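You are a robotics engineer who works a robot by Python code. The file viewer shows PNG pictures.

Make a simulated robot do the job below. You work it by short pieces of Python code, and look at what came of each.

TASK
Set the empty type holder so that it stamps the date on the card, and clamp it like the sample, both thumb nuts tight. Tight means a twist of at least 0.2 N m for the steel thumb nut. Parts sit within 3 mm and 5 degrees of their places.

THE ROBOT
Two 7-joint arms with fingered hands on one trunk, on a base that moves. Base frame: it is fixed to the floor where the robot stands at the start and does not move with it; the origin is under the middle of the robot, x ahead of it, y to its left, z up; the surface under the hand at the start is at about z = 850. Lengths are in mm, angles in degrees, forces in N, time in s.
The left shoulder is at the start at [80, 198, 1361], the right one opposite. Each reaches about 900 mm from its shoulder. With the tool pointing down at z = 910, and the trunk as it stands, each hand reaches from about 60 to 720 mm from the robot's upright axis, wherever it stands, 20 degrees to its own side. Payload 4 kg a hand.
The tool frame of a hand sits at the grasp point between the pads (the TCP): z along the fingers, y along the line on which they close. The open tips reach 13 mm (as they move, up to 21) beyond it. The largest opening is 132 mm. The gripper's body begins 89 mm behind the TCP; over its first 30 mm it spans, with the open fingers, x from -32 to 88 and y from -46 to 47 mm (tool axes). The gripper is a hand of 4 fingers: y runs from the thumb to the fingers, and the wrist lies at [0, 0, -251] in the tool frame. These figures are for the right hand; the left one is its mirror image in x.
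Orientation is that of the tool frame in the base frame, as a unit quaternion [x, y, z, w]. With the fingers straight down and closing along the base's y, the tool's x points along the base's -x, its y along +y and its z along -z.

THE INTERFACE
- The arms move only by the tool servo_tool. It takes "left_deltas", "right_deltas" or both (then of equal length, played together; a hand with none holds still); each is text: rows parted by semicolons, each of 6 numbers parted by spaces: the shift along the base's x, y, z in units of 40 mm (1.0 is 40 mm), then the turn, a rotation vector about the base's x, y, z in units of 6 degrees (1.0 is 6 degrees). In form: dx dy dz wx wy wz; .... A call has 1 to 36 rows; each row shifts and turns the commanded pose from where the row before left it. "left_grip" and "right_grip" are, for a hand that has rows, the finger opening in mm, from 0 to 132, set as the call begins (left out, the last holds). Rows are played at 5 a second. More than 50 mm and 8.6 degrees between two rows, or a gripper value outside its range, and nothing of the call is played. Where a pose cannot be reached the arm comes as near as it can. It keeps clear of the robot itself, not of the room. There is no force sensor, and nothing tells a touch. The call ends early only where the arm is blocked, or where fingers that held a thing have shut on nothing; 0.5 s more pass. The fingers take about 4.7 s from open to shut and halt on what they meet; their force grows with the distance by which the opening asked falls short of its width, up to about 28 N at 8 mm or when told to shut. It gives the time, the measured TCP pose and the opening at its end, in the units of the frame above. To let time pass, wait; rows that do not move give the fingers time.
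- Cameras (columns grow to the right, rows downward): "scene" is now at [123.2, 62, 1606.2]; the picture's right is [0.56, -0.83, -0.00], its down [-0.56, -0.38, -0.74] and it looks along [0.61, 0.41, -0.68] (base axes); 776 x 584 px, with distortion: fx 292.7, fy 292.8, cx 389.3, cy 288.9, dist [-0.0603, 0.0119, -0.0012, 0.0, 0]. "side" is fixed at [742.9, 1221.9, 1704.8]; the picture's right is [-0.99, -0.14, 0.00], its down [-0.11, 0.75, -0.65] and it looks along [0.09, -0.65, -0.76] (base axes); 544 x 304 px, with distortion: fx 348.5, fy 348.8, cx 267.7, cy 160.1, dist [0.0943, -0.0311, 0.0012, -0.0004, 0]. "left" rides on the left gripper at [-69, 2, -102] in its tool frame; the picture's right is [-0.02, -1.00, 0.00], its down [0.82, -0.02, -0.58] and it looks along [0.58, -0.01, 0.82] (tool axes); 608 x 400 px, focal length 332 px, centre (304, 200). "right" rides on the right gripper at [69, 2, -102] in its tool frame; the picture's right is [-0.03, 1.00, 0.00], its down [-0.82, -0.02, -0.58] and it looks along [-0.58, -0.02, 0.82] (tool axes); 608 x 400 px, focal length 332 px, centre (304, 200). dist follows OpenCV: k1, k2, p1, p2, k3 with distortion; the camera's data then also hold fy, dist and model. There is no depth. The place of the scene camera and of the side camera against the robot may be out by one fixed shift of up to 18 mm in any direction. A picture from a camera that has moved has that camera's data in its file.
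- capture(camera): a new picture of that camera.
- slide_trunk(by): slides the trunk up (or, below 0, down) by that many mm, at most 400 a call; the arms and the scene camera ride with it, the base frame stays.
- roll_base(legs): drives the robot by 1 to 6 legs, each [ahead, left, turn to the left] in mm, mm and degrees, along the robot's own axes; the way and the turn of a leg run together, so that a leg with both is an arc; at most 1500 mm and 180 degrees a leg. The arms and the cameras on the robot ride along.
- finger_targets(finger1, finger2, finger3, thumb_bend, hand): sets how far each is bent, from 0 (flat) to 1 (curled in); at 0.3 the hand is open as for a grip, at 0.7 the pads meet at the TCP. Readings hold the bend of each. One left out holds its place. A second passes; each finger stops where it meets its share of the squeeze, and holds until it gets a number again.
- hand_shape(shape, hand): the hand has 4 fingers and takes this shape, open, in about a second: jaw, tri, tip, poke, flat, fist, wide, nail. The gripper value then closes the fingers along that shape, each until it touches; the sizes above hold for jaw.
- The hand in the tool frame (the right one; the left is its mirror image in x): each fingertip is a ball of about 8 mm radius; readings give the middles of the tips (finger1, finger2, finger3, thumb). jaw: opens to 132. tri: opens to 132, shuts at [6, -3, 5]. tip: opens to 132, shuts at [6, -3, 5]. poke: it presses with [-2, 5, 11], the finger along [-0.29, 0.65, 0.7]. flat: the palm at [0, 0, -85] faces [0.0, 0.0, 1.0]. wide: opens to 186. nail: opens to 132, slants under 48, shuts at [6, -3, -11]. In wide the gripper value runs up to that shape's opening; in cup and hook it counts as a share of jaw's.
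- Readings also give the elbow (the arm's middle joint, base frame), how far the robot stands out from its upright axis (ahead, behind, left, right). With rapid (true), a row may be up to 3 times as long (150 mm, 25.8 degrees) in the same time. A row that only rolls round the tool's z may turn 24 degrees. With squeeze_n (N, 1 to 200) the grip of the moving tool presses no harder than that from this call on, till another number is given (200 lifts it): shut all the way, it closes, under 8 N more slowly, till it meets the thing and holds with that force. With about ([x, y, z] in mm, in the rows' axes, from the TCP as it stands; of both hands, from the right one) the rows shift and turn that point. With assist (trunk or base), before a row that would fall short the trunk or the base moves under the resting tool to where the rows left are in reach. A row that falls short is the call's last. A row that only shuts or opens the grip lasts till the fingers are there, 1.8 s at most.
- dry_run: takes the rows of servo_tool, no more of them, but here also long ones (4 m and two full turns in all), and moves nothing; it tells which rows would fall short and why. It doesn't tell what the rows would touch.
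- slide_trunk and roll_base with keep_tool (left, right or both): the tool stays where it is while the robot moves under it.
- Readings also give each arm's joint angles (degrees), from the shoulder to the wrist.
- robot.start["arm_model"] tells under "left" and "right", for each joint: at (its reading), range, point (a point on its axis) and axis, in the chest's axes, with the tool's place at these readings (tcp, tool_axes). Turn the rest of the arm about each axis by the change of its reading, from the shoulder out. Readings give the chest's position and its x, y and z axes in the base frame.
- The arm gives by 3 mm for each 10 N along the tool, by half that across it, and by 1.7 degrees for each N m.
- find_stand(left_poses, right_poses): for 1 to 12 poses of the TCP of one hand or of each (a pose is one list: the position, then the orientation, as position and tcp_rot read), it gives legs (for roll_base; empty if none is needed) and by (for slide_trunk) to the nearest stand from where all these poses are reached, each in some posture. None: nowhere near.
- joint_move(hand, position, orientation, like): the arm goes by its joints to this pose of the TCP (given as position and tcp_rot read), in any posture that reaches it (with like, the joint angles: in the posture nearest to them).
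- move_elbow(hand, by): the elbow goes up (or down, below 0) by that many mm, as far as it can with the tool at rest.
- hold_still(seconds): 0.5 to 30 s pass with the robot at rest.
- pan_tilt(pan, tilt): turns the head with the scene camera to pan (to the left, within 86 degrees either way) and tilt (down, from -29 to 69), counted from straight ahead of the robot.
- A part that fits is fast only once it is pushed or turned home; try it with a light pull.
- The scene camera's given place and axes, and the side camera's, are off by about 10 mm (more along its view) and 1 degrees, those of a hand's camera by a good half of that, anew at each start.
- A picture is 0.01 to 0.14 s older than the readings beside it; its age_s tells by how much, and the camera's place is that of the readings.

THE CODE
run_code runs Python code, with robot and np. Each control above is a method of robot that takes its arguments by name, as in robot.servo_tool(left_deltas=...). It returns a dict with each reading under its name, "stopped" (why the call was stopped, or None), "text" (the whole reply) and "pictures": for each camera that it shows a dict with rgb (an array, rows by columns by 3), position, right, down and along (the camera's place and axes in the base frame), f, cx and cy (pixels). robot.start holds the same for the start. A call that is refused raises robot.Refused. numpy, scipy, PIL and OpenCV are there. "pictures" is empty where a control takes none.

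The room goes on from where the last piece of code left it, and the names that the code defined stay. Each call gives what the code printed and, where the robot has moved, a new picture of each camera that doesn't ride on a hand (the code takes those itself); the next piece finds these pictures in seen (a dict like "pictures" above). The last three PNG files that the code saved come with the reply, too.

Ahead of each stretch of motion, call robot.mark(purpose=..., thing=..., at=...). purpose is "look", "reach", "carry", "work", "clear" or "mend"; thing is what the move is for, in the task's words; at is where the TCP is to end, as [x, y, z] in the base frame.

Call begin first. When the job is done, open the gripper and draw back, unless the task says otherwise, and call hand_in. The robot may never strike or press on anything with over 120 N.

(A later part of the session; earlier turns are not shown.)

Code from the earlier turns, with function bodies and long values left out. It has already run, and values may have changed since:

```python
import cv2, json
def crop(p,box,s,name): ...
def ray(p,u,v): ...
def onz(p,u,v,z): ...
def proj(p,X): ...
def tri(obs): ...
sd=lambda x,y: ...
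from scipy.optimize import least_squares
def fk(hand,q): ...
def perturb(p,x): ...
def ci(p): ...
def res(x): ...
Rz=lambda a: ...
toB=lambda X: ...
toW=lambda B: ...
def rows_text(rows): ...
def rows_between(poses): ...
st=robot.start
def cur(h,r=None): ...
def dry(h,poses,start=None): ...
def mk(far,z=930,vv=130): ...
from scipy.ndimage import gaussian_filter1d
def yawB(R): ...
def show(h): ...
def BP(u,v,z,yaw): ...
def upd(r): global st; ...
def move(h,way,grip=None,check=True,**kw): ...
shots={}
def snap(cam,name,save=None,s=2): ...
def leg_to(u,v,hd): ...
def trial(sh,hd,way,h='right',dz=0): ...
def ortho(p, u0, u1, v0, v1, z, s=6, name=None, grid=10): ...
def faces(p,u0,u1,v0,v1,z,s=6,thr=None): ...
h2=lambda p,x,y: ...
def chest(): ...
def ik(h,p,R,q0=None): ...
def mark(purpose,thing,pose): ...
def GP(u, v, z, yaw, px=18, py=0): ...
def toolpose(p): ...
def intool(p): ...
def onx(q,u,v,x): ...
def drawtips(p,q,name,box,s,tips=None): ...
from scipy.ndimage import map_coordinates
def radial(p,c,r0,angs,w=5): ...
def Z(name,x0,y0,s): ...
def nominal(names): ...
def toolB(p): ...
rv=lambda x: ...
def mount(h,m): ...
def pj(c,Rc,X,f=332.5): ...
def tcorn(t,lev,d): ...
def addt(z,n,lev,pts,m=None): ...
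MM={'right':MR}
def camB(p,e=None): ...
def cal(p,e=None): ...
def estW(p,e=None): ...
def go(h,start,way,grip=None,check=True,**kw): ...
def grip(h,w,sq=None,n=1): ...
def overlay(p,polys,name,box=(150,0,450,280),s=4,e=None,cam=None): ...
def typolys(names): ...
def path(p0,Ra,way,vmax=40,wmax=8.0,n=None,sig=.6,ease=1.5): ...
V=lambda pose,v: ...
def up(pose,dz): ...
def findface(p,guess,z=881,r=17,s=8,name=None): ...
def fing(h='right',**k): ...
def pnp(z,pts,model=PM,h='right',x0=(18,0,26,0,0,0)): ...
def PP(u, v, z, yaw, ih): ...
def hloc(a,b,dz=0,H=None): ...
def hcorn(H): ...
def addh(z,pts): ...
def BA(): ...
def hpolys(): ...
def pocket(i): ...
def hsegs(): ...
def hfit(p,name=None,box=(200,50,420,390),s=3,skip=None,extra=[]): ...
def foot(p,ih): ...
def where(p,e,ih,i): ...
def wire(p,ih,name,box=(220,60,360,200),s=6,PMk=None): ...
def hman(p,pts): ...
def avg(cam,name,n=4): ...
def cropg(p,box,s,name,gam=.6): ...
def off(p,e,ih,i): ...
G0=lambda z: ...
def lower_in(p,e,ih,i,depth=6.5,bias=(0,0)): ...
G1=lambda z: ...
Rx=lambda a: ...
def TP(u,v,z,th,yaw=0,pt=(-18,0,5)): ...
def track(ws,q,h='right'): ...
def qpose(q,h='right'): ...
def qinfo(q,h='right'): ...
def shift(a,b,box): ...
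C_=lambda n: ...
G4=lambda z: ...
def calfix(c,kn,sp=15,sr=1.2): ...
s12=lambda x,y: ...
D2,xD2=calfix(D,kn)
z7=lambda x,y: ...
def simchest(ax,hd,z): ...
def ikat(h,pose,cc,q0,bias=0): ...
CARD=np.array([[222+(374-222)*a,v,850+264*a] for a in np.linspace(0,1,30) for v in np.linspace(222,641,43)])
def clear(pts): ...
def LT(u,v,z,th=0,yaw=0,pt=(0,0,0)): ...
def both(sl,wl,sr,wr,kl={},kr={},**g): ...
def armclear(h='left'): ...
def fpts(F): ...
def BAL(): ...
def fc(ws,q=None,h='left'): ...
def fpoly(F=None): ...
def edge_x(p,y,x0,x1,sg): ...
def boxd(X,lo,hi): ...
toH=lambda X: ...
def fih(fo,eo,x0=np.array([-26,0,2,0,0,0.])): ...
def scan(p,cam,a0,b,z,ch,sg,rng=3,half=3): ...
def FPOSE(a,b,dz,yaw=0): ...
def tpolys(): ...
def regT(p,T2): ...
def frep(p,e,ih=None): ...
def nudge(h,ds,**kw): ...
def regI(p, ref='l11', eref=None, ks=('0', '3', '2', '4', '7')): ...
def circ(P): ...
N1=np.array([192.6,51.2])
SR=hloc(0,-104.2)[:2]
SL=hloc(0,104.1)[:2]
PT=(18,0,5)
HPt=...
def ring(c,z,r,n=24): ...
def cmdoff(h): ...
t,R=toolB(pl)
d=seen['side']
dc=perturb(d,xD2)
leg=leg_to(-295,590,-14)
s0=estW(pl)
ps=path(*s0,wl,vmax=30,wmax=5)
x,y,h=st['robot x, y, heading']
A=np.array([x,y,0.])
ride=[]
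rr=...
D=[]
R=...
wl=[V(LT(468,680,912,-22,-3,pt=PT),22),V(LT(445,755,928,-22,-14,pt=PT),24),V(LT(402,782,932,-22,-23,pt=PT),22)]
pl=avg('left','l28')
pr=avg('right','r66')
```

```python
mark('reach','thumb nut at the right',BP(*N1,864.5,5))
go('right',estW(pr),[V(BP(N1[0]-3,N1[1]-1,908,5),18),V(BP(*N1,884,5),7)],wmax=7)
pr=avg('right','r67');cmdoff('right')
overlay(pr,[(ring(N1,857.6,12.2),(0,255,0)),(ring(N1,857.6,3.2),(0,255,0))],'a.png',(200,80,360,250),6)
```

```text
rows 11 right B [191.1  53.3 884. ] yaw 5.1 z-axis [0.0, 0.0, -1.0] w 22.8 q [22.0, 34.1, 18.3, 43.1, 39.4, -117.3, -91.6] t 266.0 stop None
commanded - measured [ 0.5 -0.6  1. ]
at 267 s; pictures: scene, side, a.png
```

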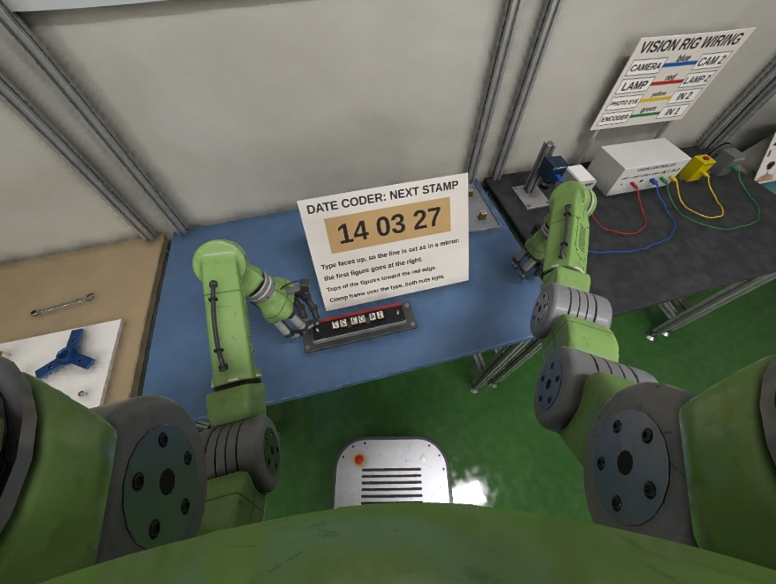

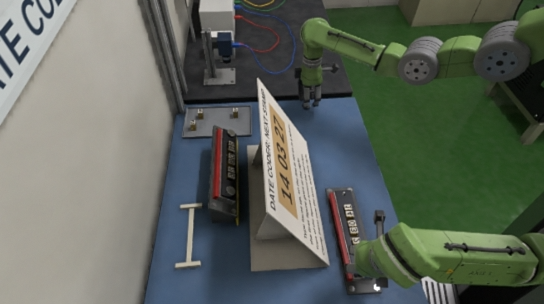

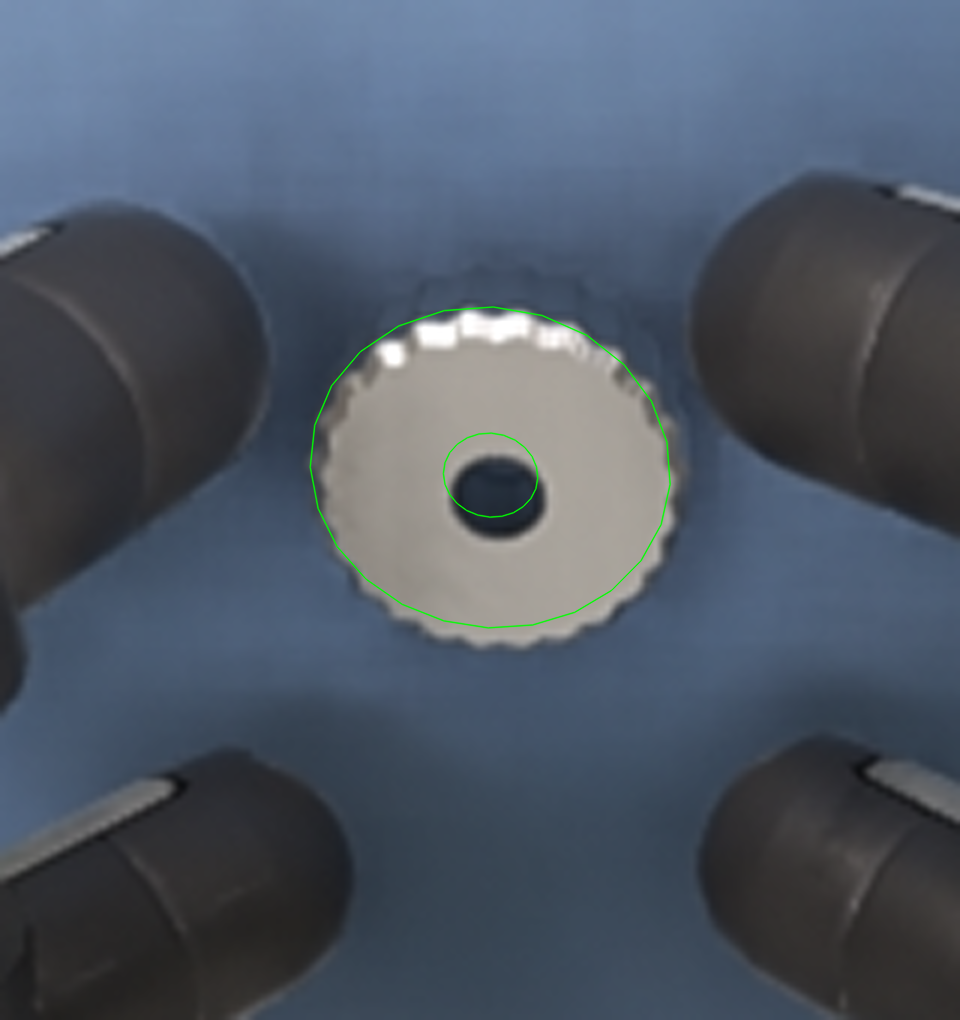

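```python
z=Z('r67',200,80,6);c=cal(pr)
n1=toB(onz(c,*z(497.5,497)[1:],857.6));print(n1,np.linalg.norm(onz(c,*z(326,485)[1:],857.6)-onz(c,*z(674,490)[1:],857.6)))
go('right',estW(pr),[V(BP(*n1[:2],863.6,5),3.5)])
pr=avg('right','r68');cmdoff('right');t,R=toolB(pr);print(t)
overlay(pr,[(ring(t,857.6,12.2),(0,255,0)),(ring(t,857.6,3.2),(0,255,0))],'a.png',(200,90,360,260),6)
```

```text
[194.2  51.7 857.6] 23.694978891839444
rows 8 right B [195.1  52.3 865. ] yaw 5.1 z-axis [0.002, -0.0, -1.0] w 22.8 q [21.8, 36.8, 14.2, 40.5, 36.3, -111.4, -94.6] t 271.1 stop None
commanded - measured [-0.3 -0.5 -1. ]
[194.4  52.7 864.8]
at 272 s; pictures: scene, side, a.png
```

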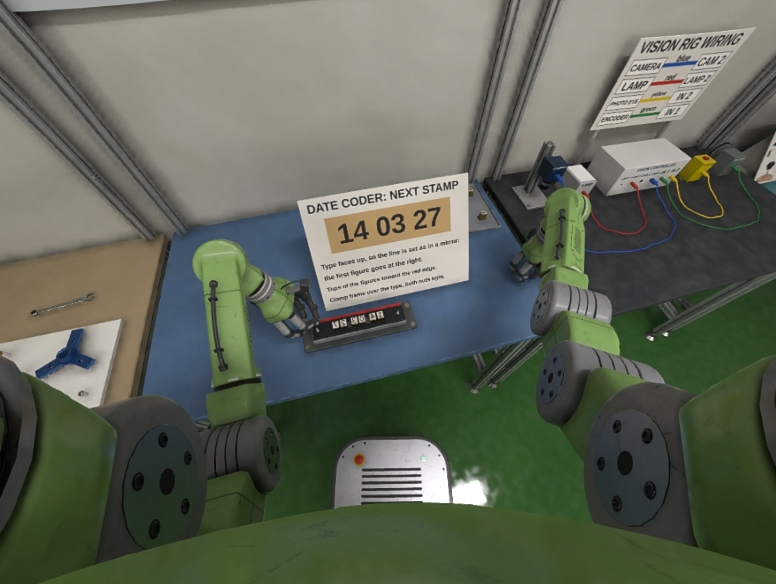

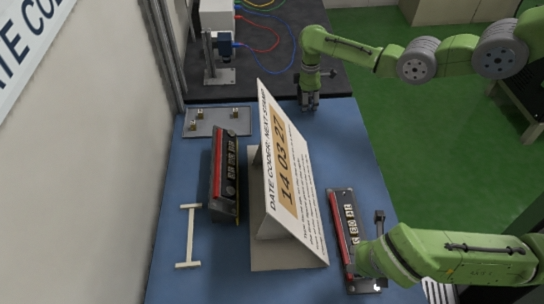

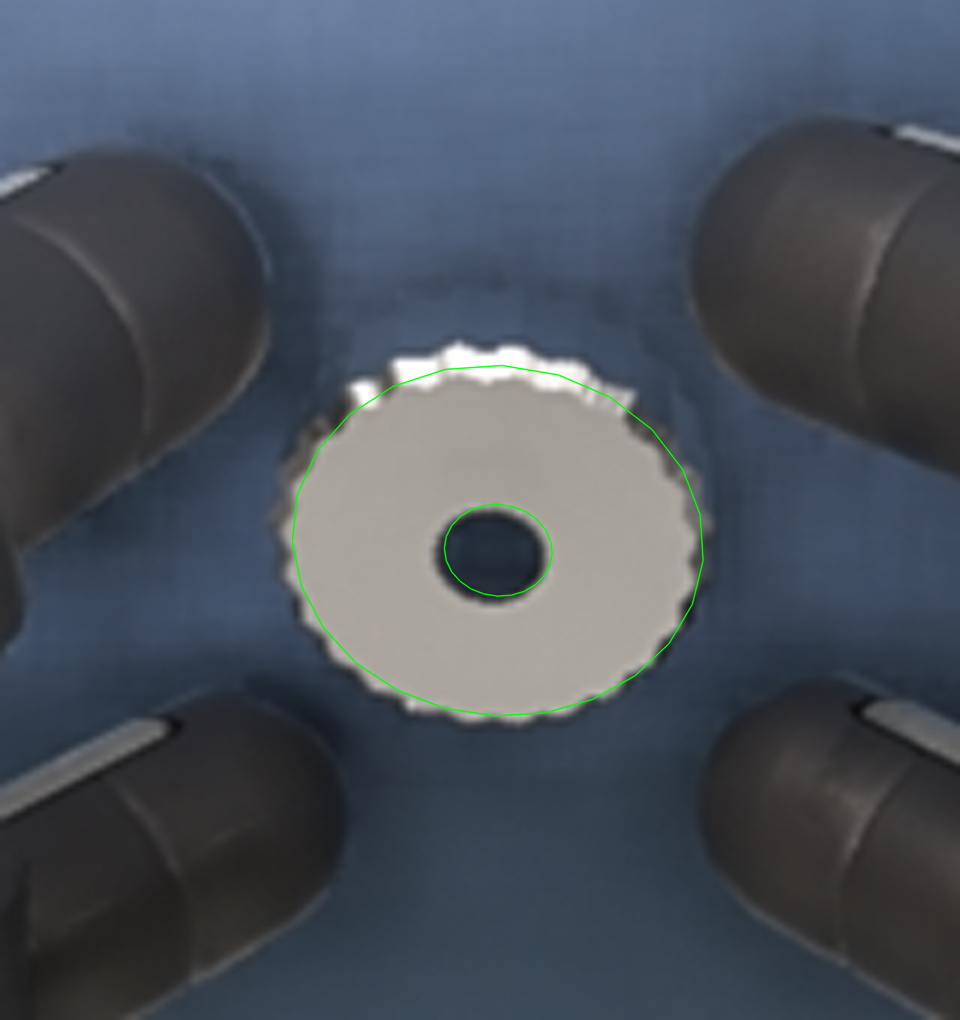

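```python
grip('right',0,12)
pr=avg('right','r69',2);t,R=toolB(pr);print(t)
overlay(pr,[(ring(t,857.6,12.2),(0,255,0)),(ring(t,857.6,3.2),(0,255,0))],'a.png',(200,90,360,260),6)
mark('carry','thumb nut at the right',BP(*SR,912,100))
s0=estW(pr);go('right',s0,[V(up(s0,7),3.5),V(up(s0,20),7)])
pr=avg('right','r70',2);print(shift(shots['r69'],pr,(265,165,300,200)),st['right_fingertips'])
cropg(pr,(200,90,360,260),6,'b.png',.8)
```

```text
w 0.0 [[17.8, 4.7, 4.1], [-17.6, 6.0, 4.6], [-18.2, -5.1, 4.4], [18.4, -5.6, 4.4]] t 275.8 None
[193.8  51.5 863.7]
rows 6 right B [194.8  51.4 883.5] yaw 5.1 z-axis [0.002, -0.0, -1.0] w 0.0 q [21.8, 35.1, 17.6, 41.9, 38.7, -116.0, -92.1] t 277.8 stop None
[-0.29, -0.02, 1.0] [[17.8, 4.7, 4.1], [-17.7, 4.6, 4.5], [-18.2, -5.1, 4.4], [18.4, -6.7, 4.8]]
at 278 s; pictures: scene, side, a.png, b.png
```

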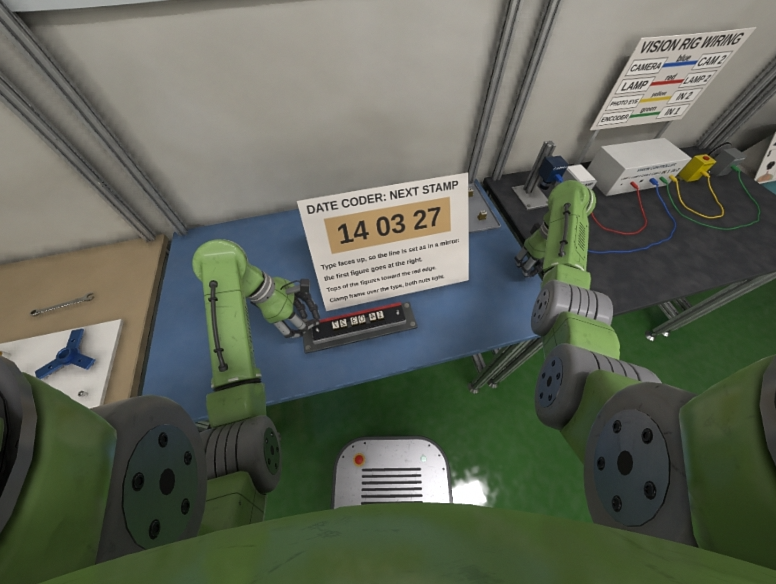

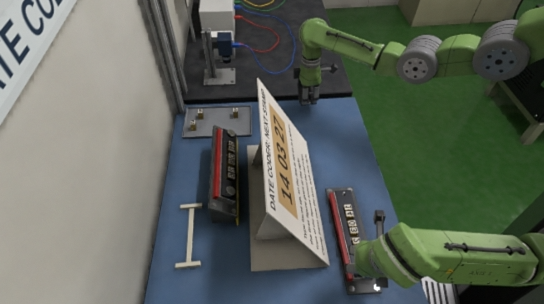

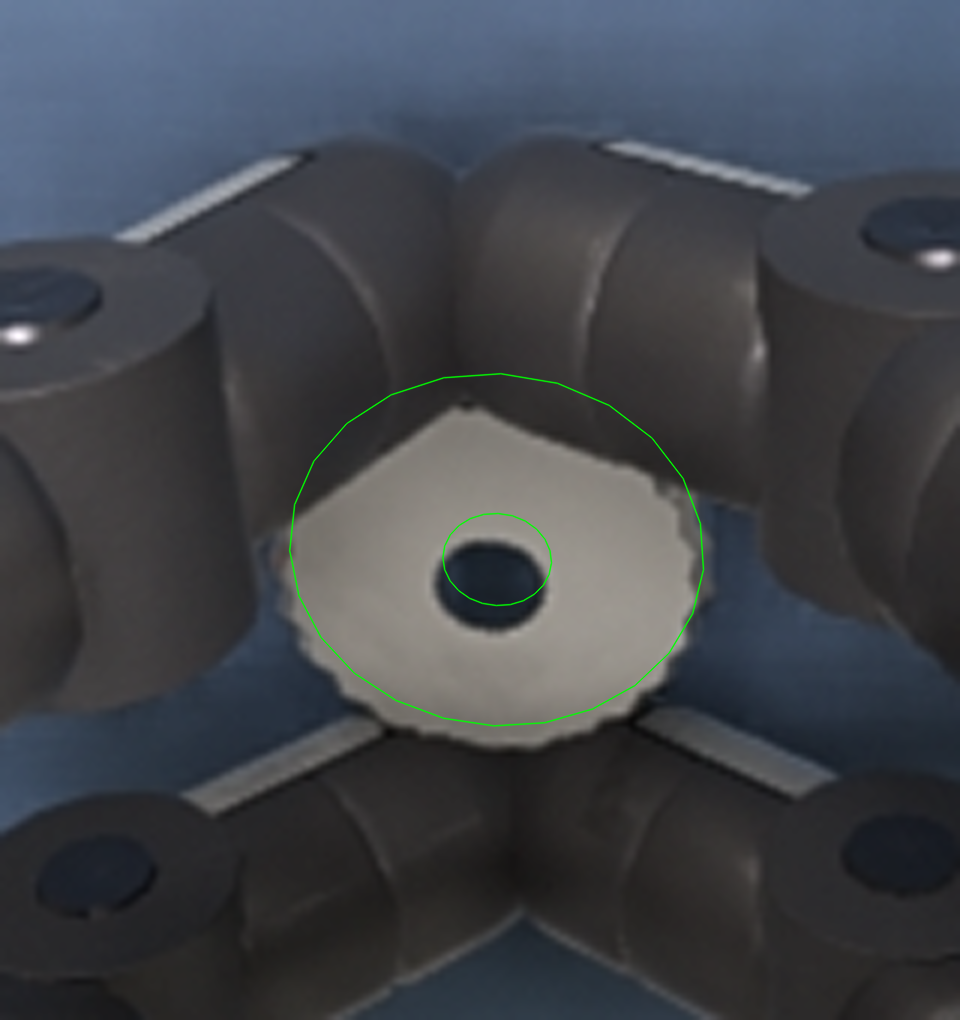

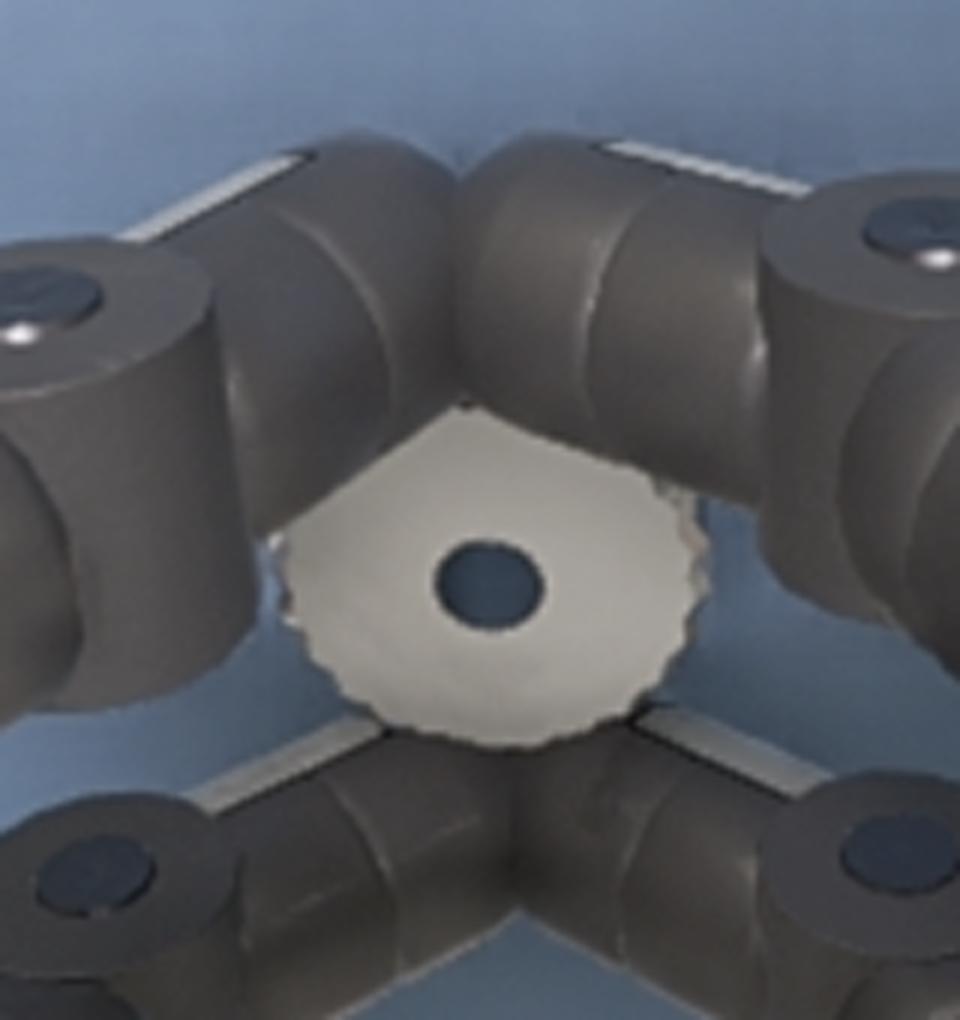

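```python
def radial(p,c,r0,r1,angs,sg,ch=(1,0,0),ar=.85):
    g=p['rgb'].astype(float)@np.array(ch,float);out=[]
    for a in np.radians(angs):
        rs=np.arange(r0,r1,.1);X=c[0]+rs*np.cos(a);Y=c[1]+ar*rs*np.sin(a);m=gaussian_filter1d(map_coordinates(g,[Y,X],order=3),3);d=sg*np.gradient(m);i=d[4:-4].argmax()+4;out.append((X[i],Y[i]))
    return np.array(out)
def nutfit(h,ho,ou,R=(3.2,12.1),x0=(0,0,6,0,0),fix=False):
    mt,mR=mount(h,MM[h])
    def f(x):
        Q=rv([x[3],x[4],0]);r=[]
        for P,rad,s in((ho,R[0],.06),(ou,R[1],.2)):
            d=np.c_[(P-[303.5,199.5])/332.5,np.ones(len(P))]@mR.T@Q;o=(mt-x[:3])@Q;Y=o-d*(o[2]/d[:,2:]);r+=list((np.linalg.norm(Y,axis=1)-rad)/s)
        if fix: r+=[(x[3]-x0[3])*10,(x[4]-x0[4])*10]
        return np.array(r)
    s=least_squares(f,np.array(x0,float),loss='soft_l1');print(np.round(s.x,2).tolist(),'rms %.2f'%np.sqrt(np.mean(s.fun**2)),np.round(np.sqrt(np.diag(np.linalg.inv(s.jac.T@s.jac))),2).tolist(),'hole bias %.2f'%(s.fun[:len(ho)].mean()*.06));return s.x
for nm,c0,angs in(('r68',(281.3,182.3),np.arange(-10,190,3)),('r68',(281.3,182.3),np.r_[-45:225:3]),('r69',(281.3,187.2),np.arange(-10,190,3)),('r70',(281.2,187.1),np.arange(-10,190,3))):
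    p=shots[nm];ho=radial(p,c0,5,13,np.arange(0,360,10),1);ou=radial(p,c0,27,39,angs,-1)
    print(nm);x=nutfit('right',ho,ou,(3.25,12.3));nutfit('right',ho,ou,(3.25,12.3),fix=True)
cam=mount('right',MM['right'])
def sph(c,r,cam):
    d=c-cam[0];d/=np.linalg.norm(d);a=np.cross(d,[0,1,0]);a/=np.linalg.norm(a);b=np.cross(d,a);return np.array([c+r*(a*np.cos(t)+b*np.sin(t)) for t in np.linspace(0,6.283,30)])
for nm,f in(('r68','a.png'),('r70','b.png')):
    p=dict(shots[nm]);p['rgb']=(255*(p['rgb']/255.)**.55).astype(np.uint8)
    overlay(p,[(sph(np.array(t),8,cam),(255,0,0)) for t in p['st']['right_fingertips']],f,(215,100,345,255),7,cam=cam)
```

```text
r68
[-0.74, -0.55, 7.72, 0.2, 0.08] rms 0.92 [0.23, 0.04, 0.37, 0.49, 0.49] hole bias 0.04
[-0.75, -0.55, 7.75, 0.01, 0.0] rms 0.91 [0.15, 0.03, 0.23, 0.1, 0.1] hole bias 0.04
r68
[-0.93, -0.58, 8.02, 0.24, -0.11] rms 1.17 [0.19, 0.04, 0.31, 0.48, 0.46] hole bias 0.05
[-0.88, -0.57, 7.94, 0.01, -0.01] rms 1.16 [0.13, 0.03, 0.21, 0.1, 0.1] hole bias 0.05
r69
[-1.92, -0.57, 6.3, -0.71, 1.92] rms 1.03 [0.25, 0.05, 0.4, 0.48, 0.47] hole bias 0.04
[-2.68, -0.69, 7.51, -0.02, 0.09] rms 1.14 [0.17, 0.03, 0.27, 0.1, 0.15] hole bias 0.04
r70
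[-1.98, -0.65, 6.41, -1.1, 2.1] rms 1.15 [0.27, 0.05, 0.42, 0.48, 0.49] hole bias 0.04
[-2.86, -0.79, 7.83, -0.05, 0.1] rms 1.33 [0.18, 0.03, 0.27, 0.11, 0.16] hole bias 0.05
at 278 s; pictures: a.png, b.png
```

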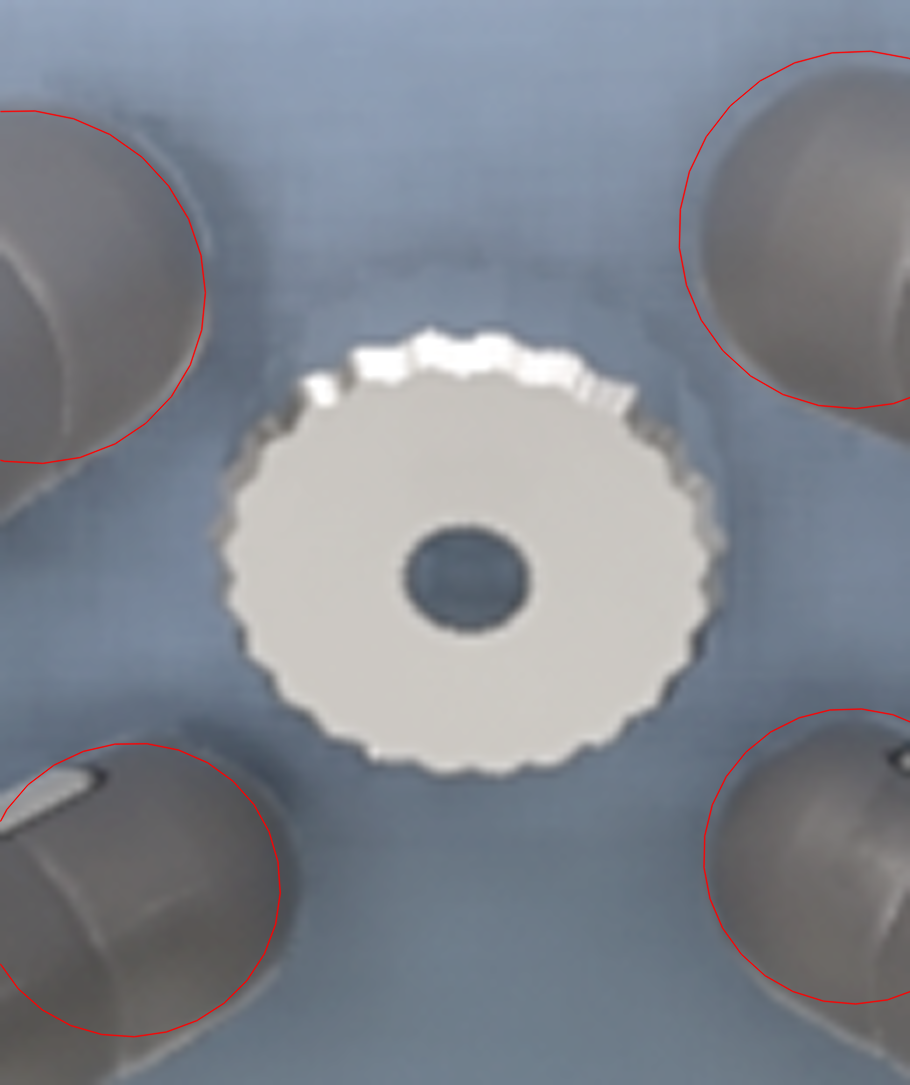

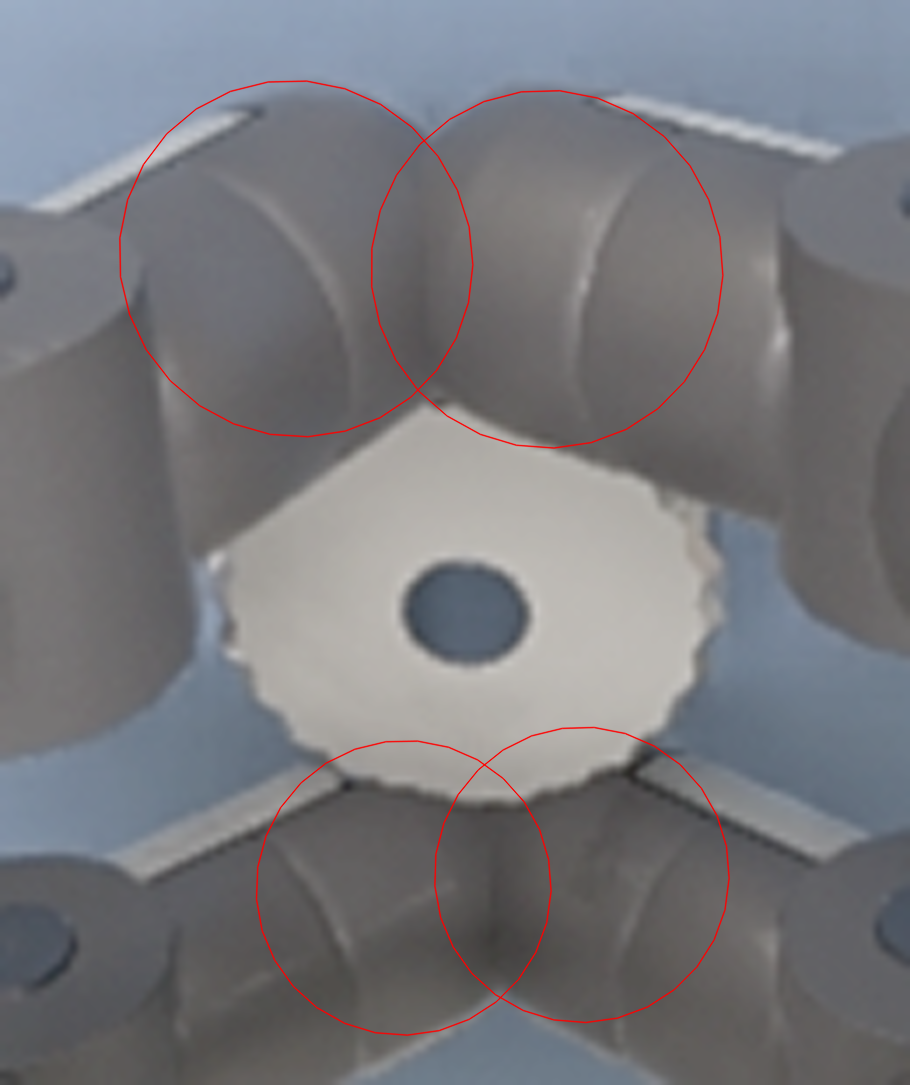

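```python
pr=avg('right','r70',6)
cropg(pr,(236,140,330,225),12,'a.png',.7);cropg(shots['r68'],(236,140,330,225),12,'b.png',.7)
for nm,c0 in(('r67',(282.5,162.4)),('r68',(281.3,182.3)),('r69',(281.3,187.2)),('r70',(281.2,187.1))):
    ho=radial(shots[nm],c0,5,13,np.arange(0,360,5),1);print(nm,cv2.fitEllipse(ho.astype(np.float32)))
crop(avg('side','d70'),(290,70,335,120),20,'c.png')
```

```text
r67 ((282.5483093261719, 162.440185546875), (13.835984230041504, 15.841318130493164), 98.15178680419922)
r68 ((281.2578430175781, 182.265380859375), (15.574284553527832, 18.340538024902344), 96.85238647460938)
r69 ((281.23919677734375, 187.1392822265625), (15.053300857543945, 18.511934280395508), 97.25507354736328)
r70 ((281.0406494140625, 187.09693908691406), (15.044739723205566, 18.520105361938477), 98.59649658203125)
at 283 s; pictures: a.png, b.png, c.png
```

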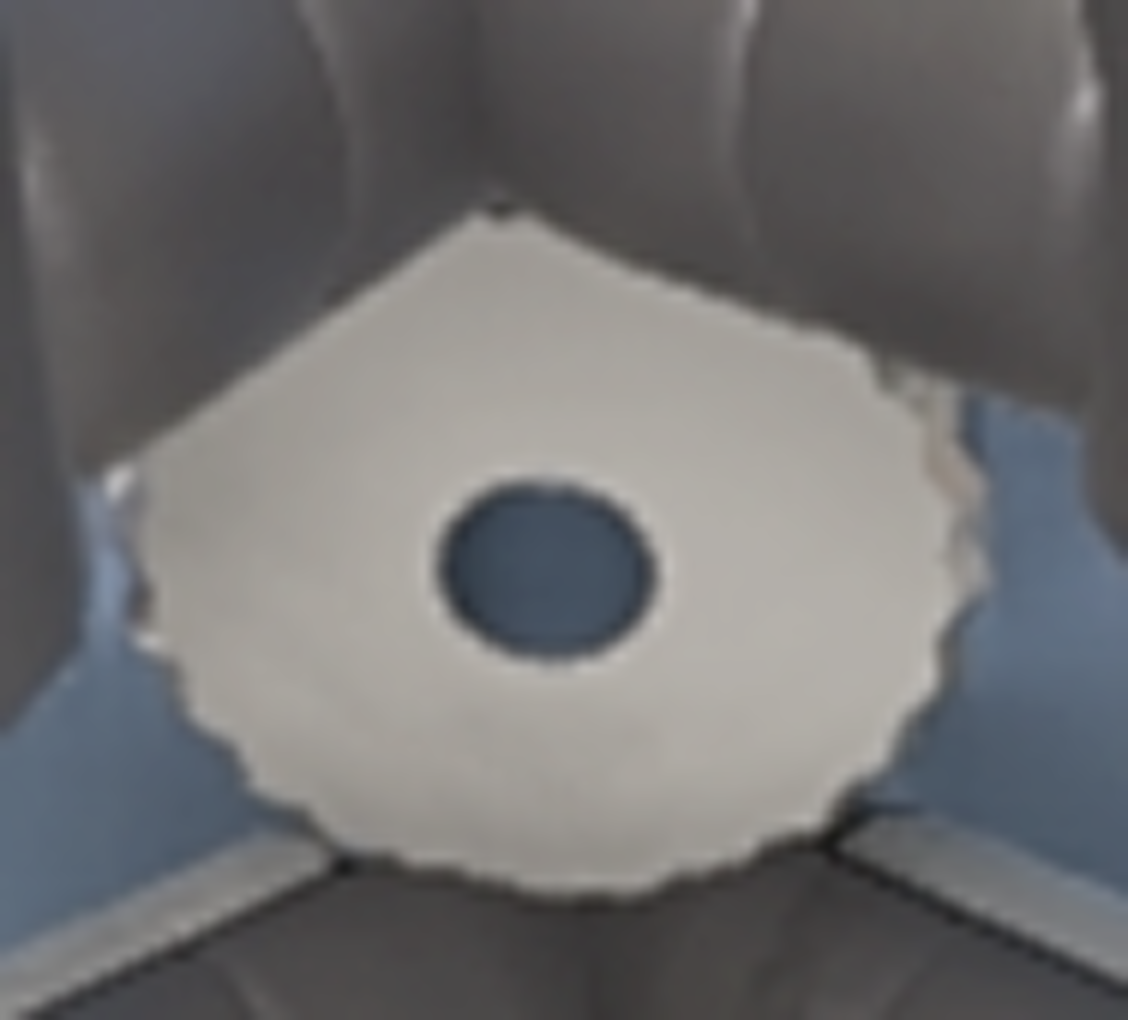

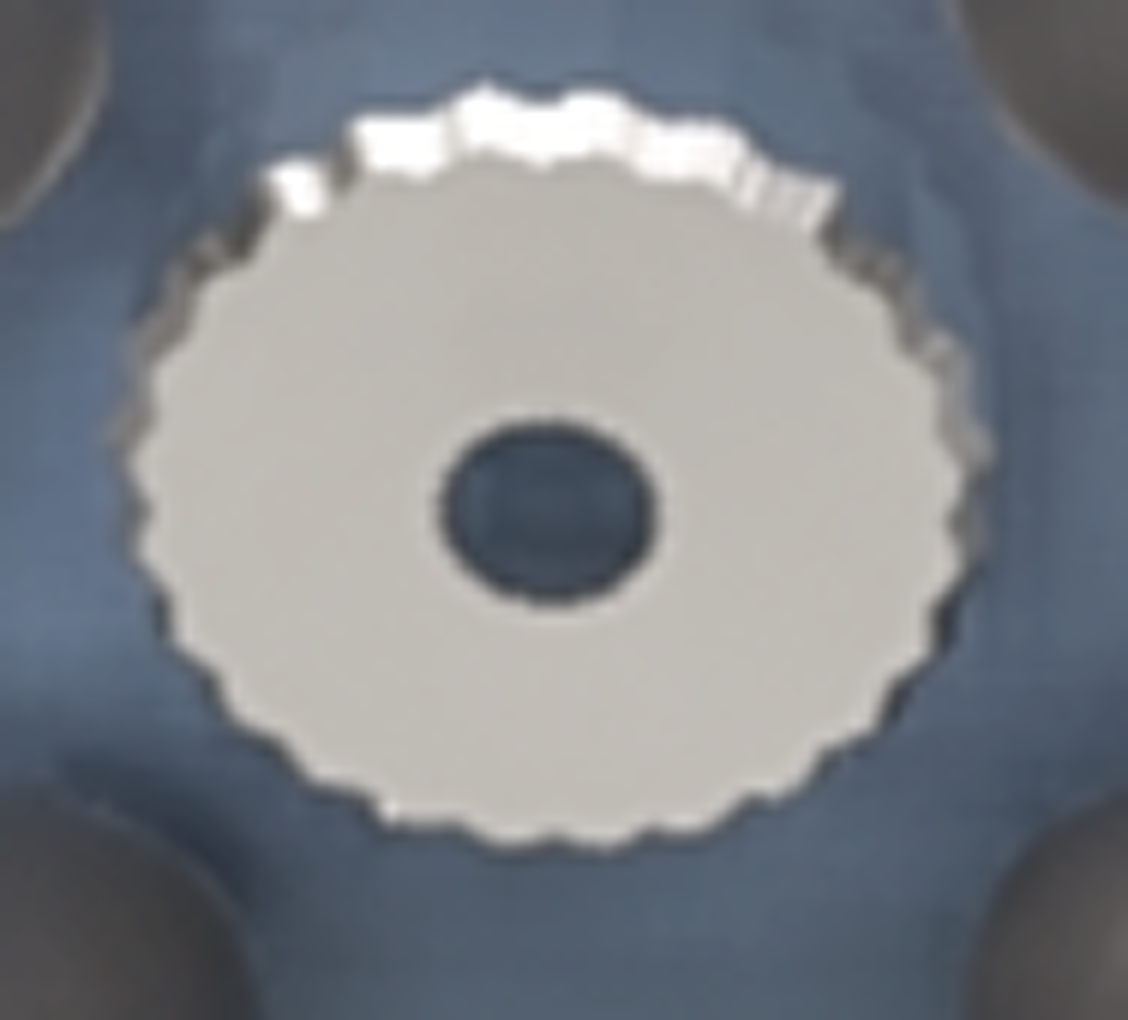

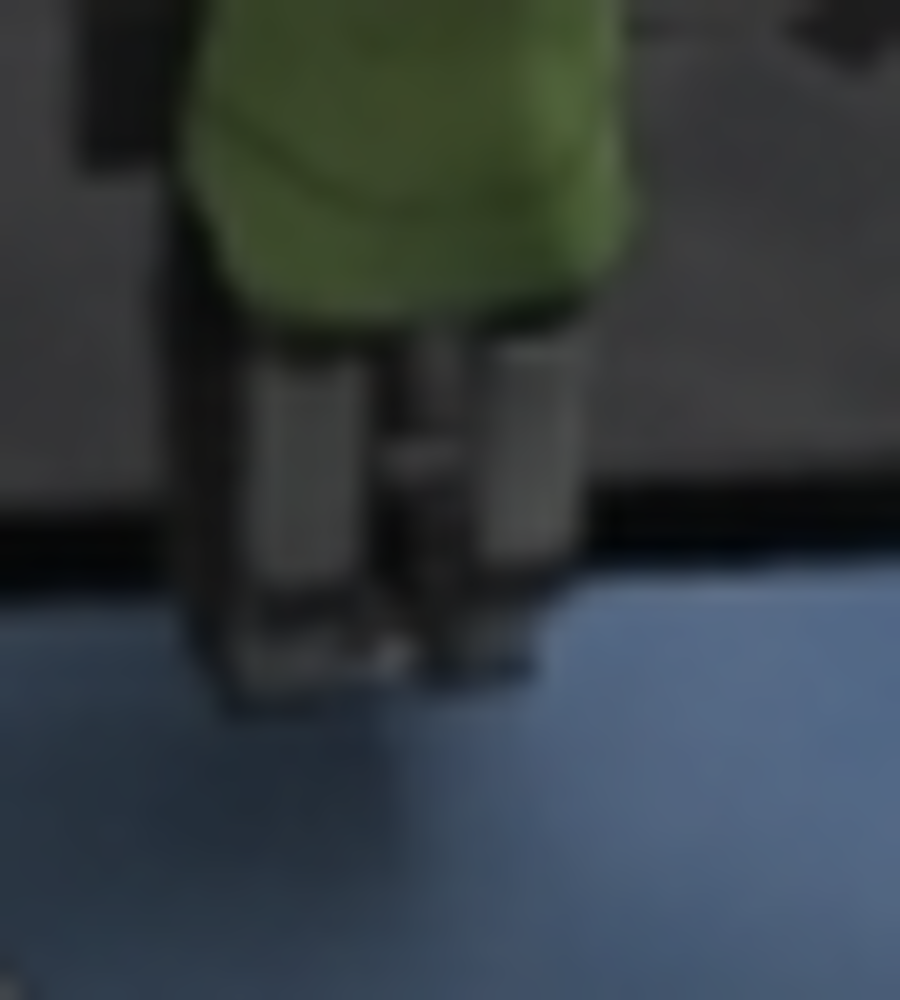

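```python
way=[V(BP(186,110,915,20),22),BP(168,280,930,62),V(BP(155.5,388,926,92),22)]
print(dry('right',[w[:2] for w in way]+[BP(*SR,915,130),BP(*SR,908,130),BP(*SR,908,30),BP(*SR,908,-70),BP(*SR,908,-170)])['text'])
go('right',estW(pr),way,vmax=30,wmax=8)
pr=avg('right','r71',3);print(shift(shots['r70'],pr,(268,175,295,200)))
def fpolys(a=0,b=0): return [(np.array([hloc(a+x,b+y,7.5) for x,y in[(21.87,-65.76),(21.87,-118.66),(-21.87,-118.66),(-21.87,-65.76)]]),(0,255,0)),(np.array([hloc(a+x,b-y,7.5) for x,y in[(21.87,-65.76),(21.87,-118.66),(-21.87,-118.66),(-21.87,-65.76)]]),(0,255,0))]
overlay(pr,tpolys()+fpolys()+[(ring(SR,896.2,1.8),(255,0,0))],'a.png',(200,190,400,400),5)
crop(pr,(0,0,608,400),2,'b.png')
```

```text
every row is in reach
right fingertips at the last pose, as now bent (base frame): [[636.0, 643.0, 904.0], [603.0, 629.0, 903.0], [599.0, 638.0, 904.0], [633.0, 654.0, 904.0]]
rows 16 right B [154.8 387.2 926.4] yaw 91.7 z-axis [-0.003, 0.003, -1.0] w 0.0 q [-14.8, -4.1, 44.0, 74.7, 64.4, -152.8, -116.6] t 289.9 stop None
[0.3, -0.08, 0.93]
at 291 s; pictures: scene, side, a.png, b.png
```

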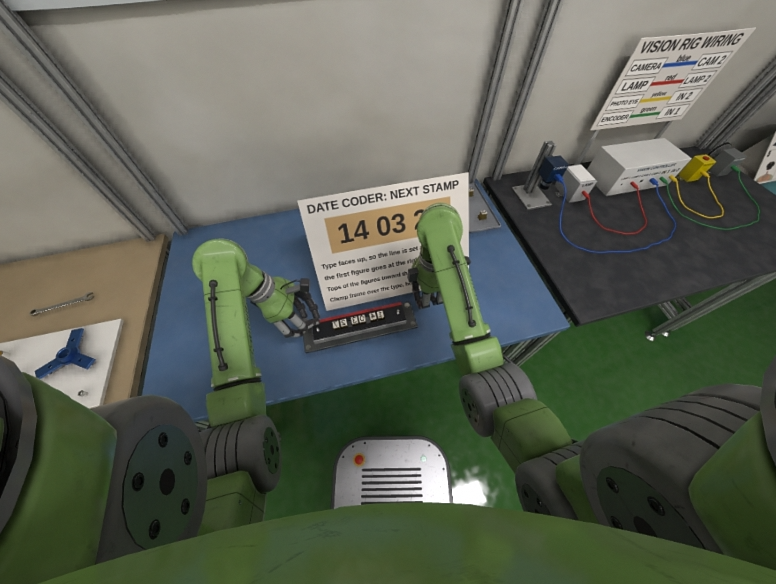

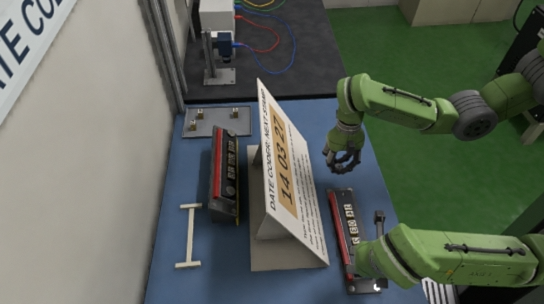

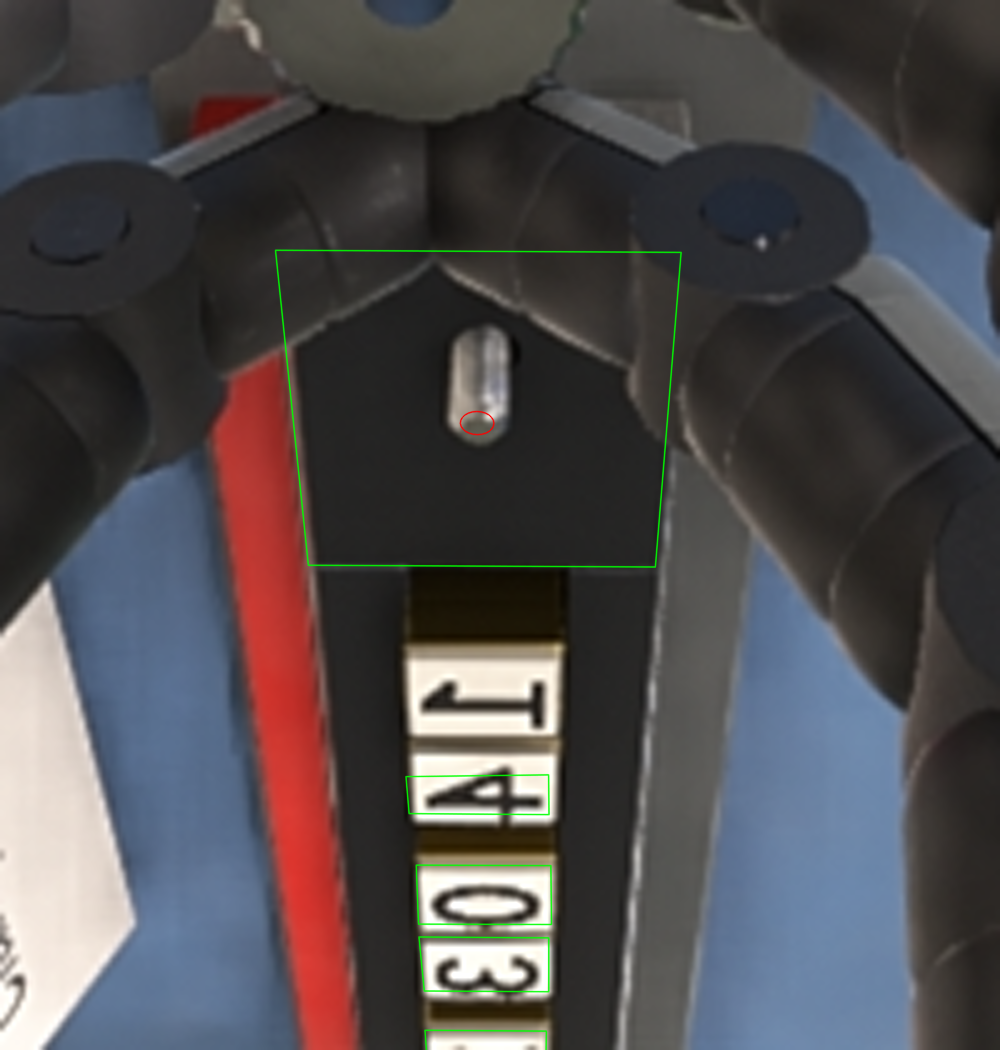

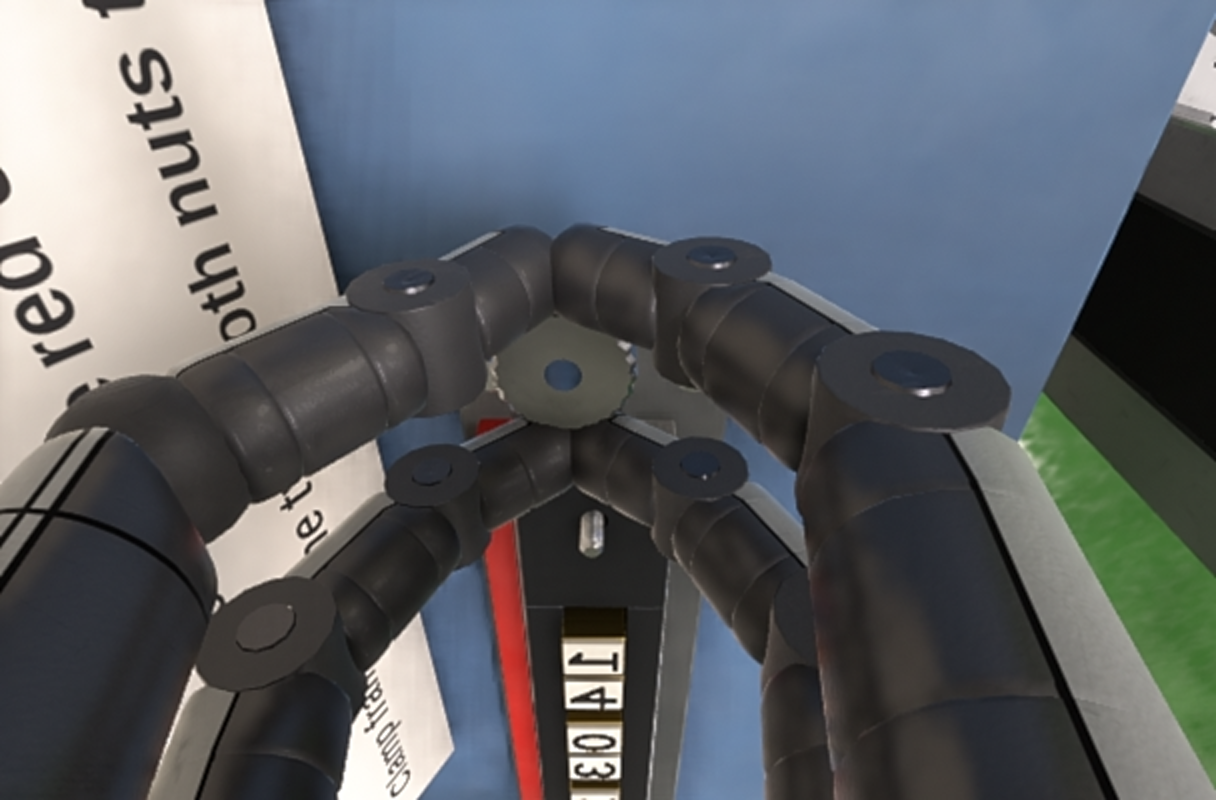

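```python
NH=np.array([-1.3,-.5,5.4])
Y0=145
go('right',estW(pr),[V(GP(SR[0],SR[1]-8,919,Y0-6,*NH[:2]),14),V(GP(*SR,913.2,Y0,*NH[:2]),5)],wmax=8)
pr=avg('right','r72',3);print(shift(shots['r70'],pr,(268,175,295,200)),toolB(pr)[0]);cmdoff('right')
overlay(pr,tpolys()+fpolys()+[(ring(SR,896.2,1.8),(255,0,0))],'a.png',(130,20,450,320),4)
crop(pr,(0,0,608,400),2,'b.png')
```

```text
rows 10 right B [153.4 459.  912.6] yaw 144.9 z-axis [0.008, 0.003, -1.0] w 0.0 q [-24.7, 1.6, 31.9, 81.6, 64.4, -152.8, -160.0] t 295.0 stop None
[0.05, 0.12, 0.99] [153.9 459.5 912.3]
commanded - measured [ 0.1 -0.2  0.7]
at 296 s; pictures: scene, side, a.png, b.png
```

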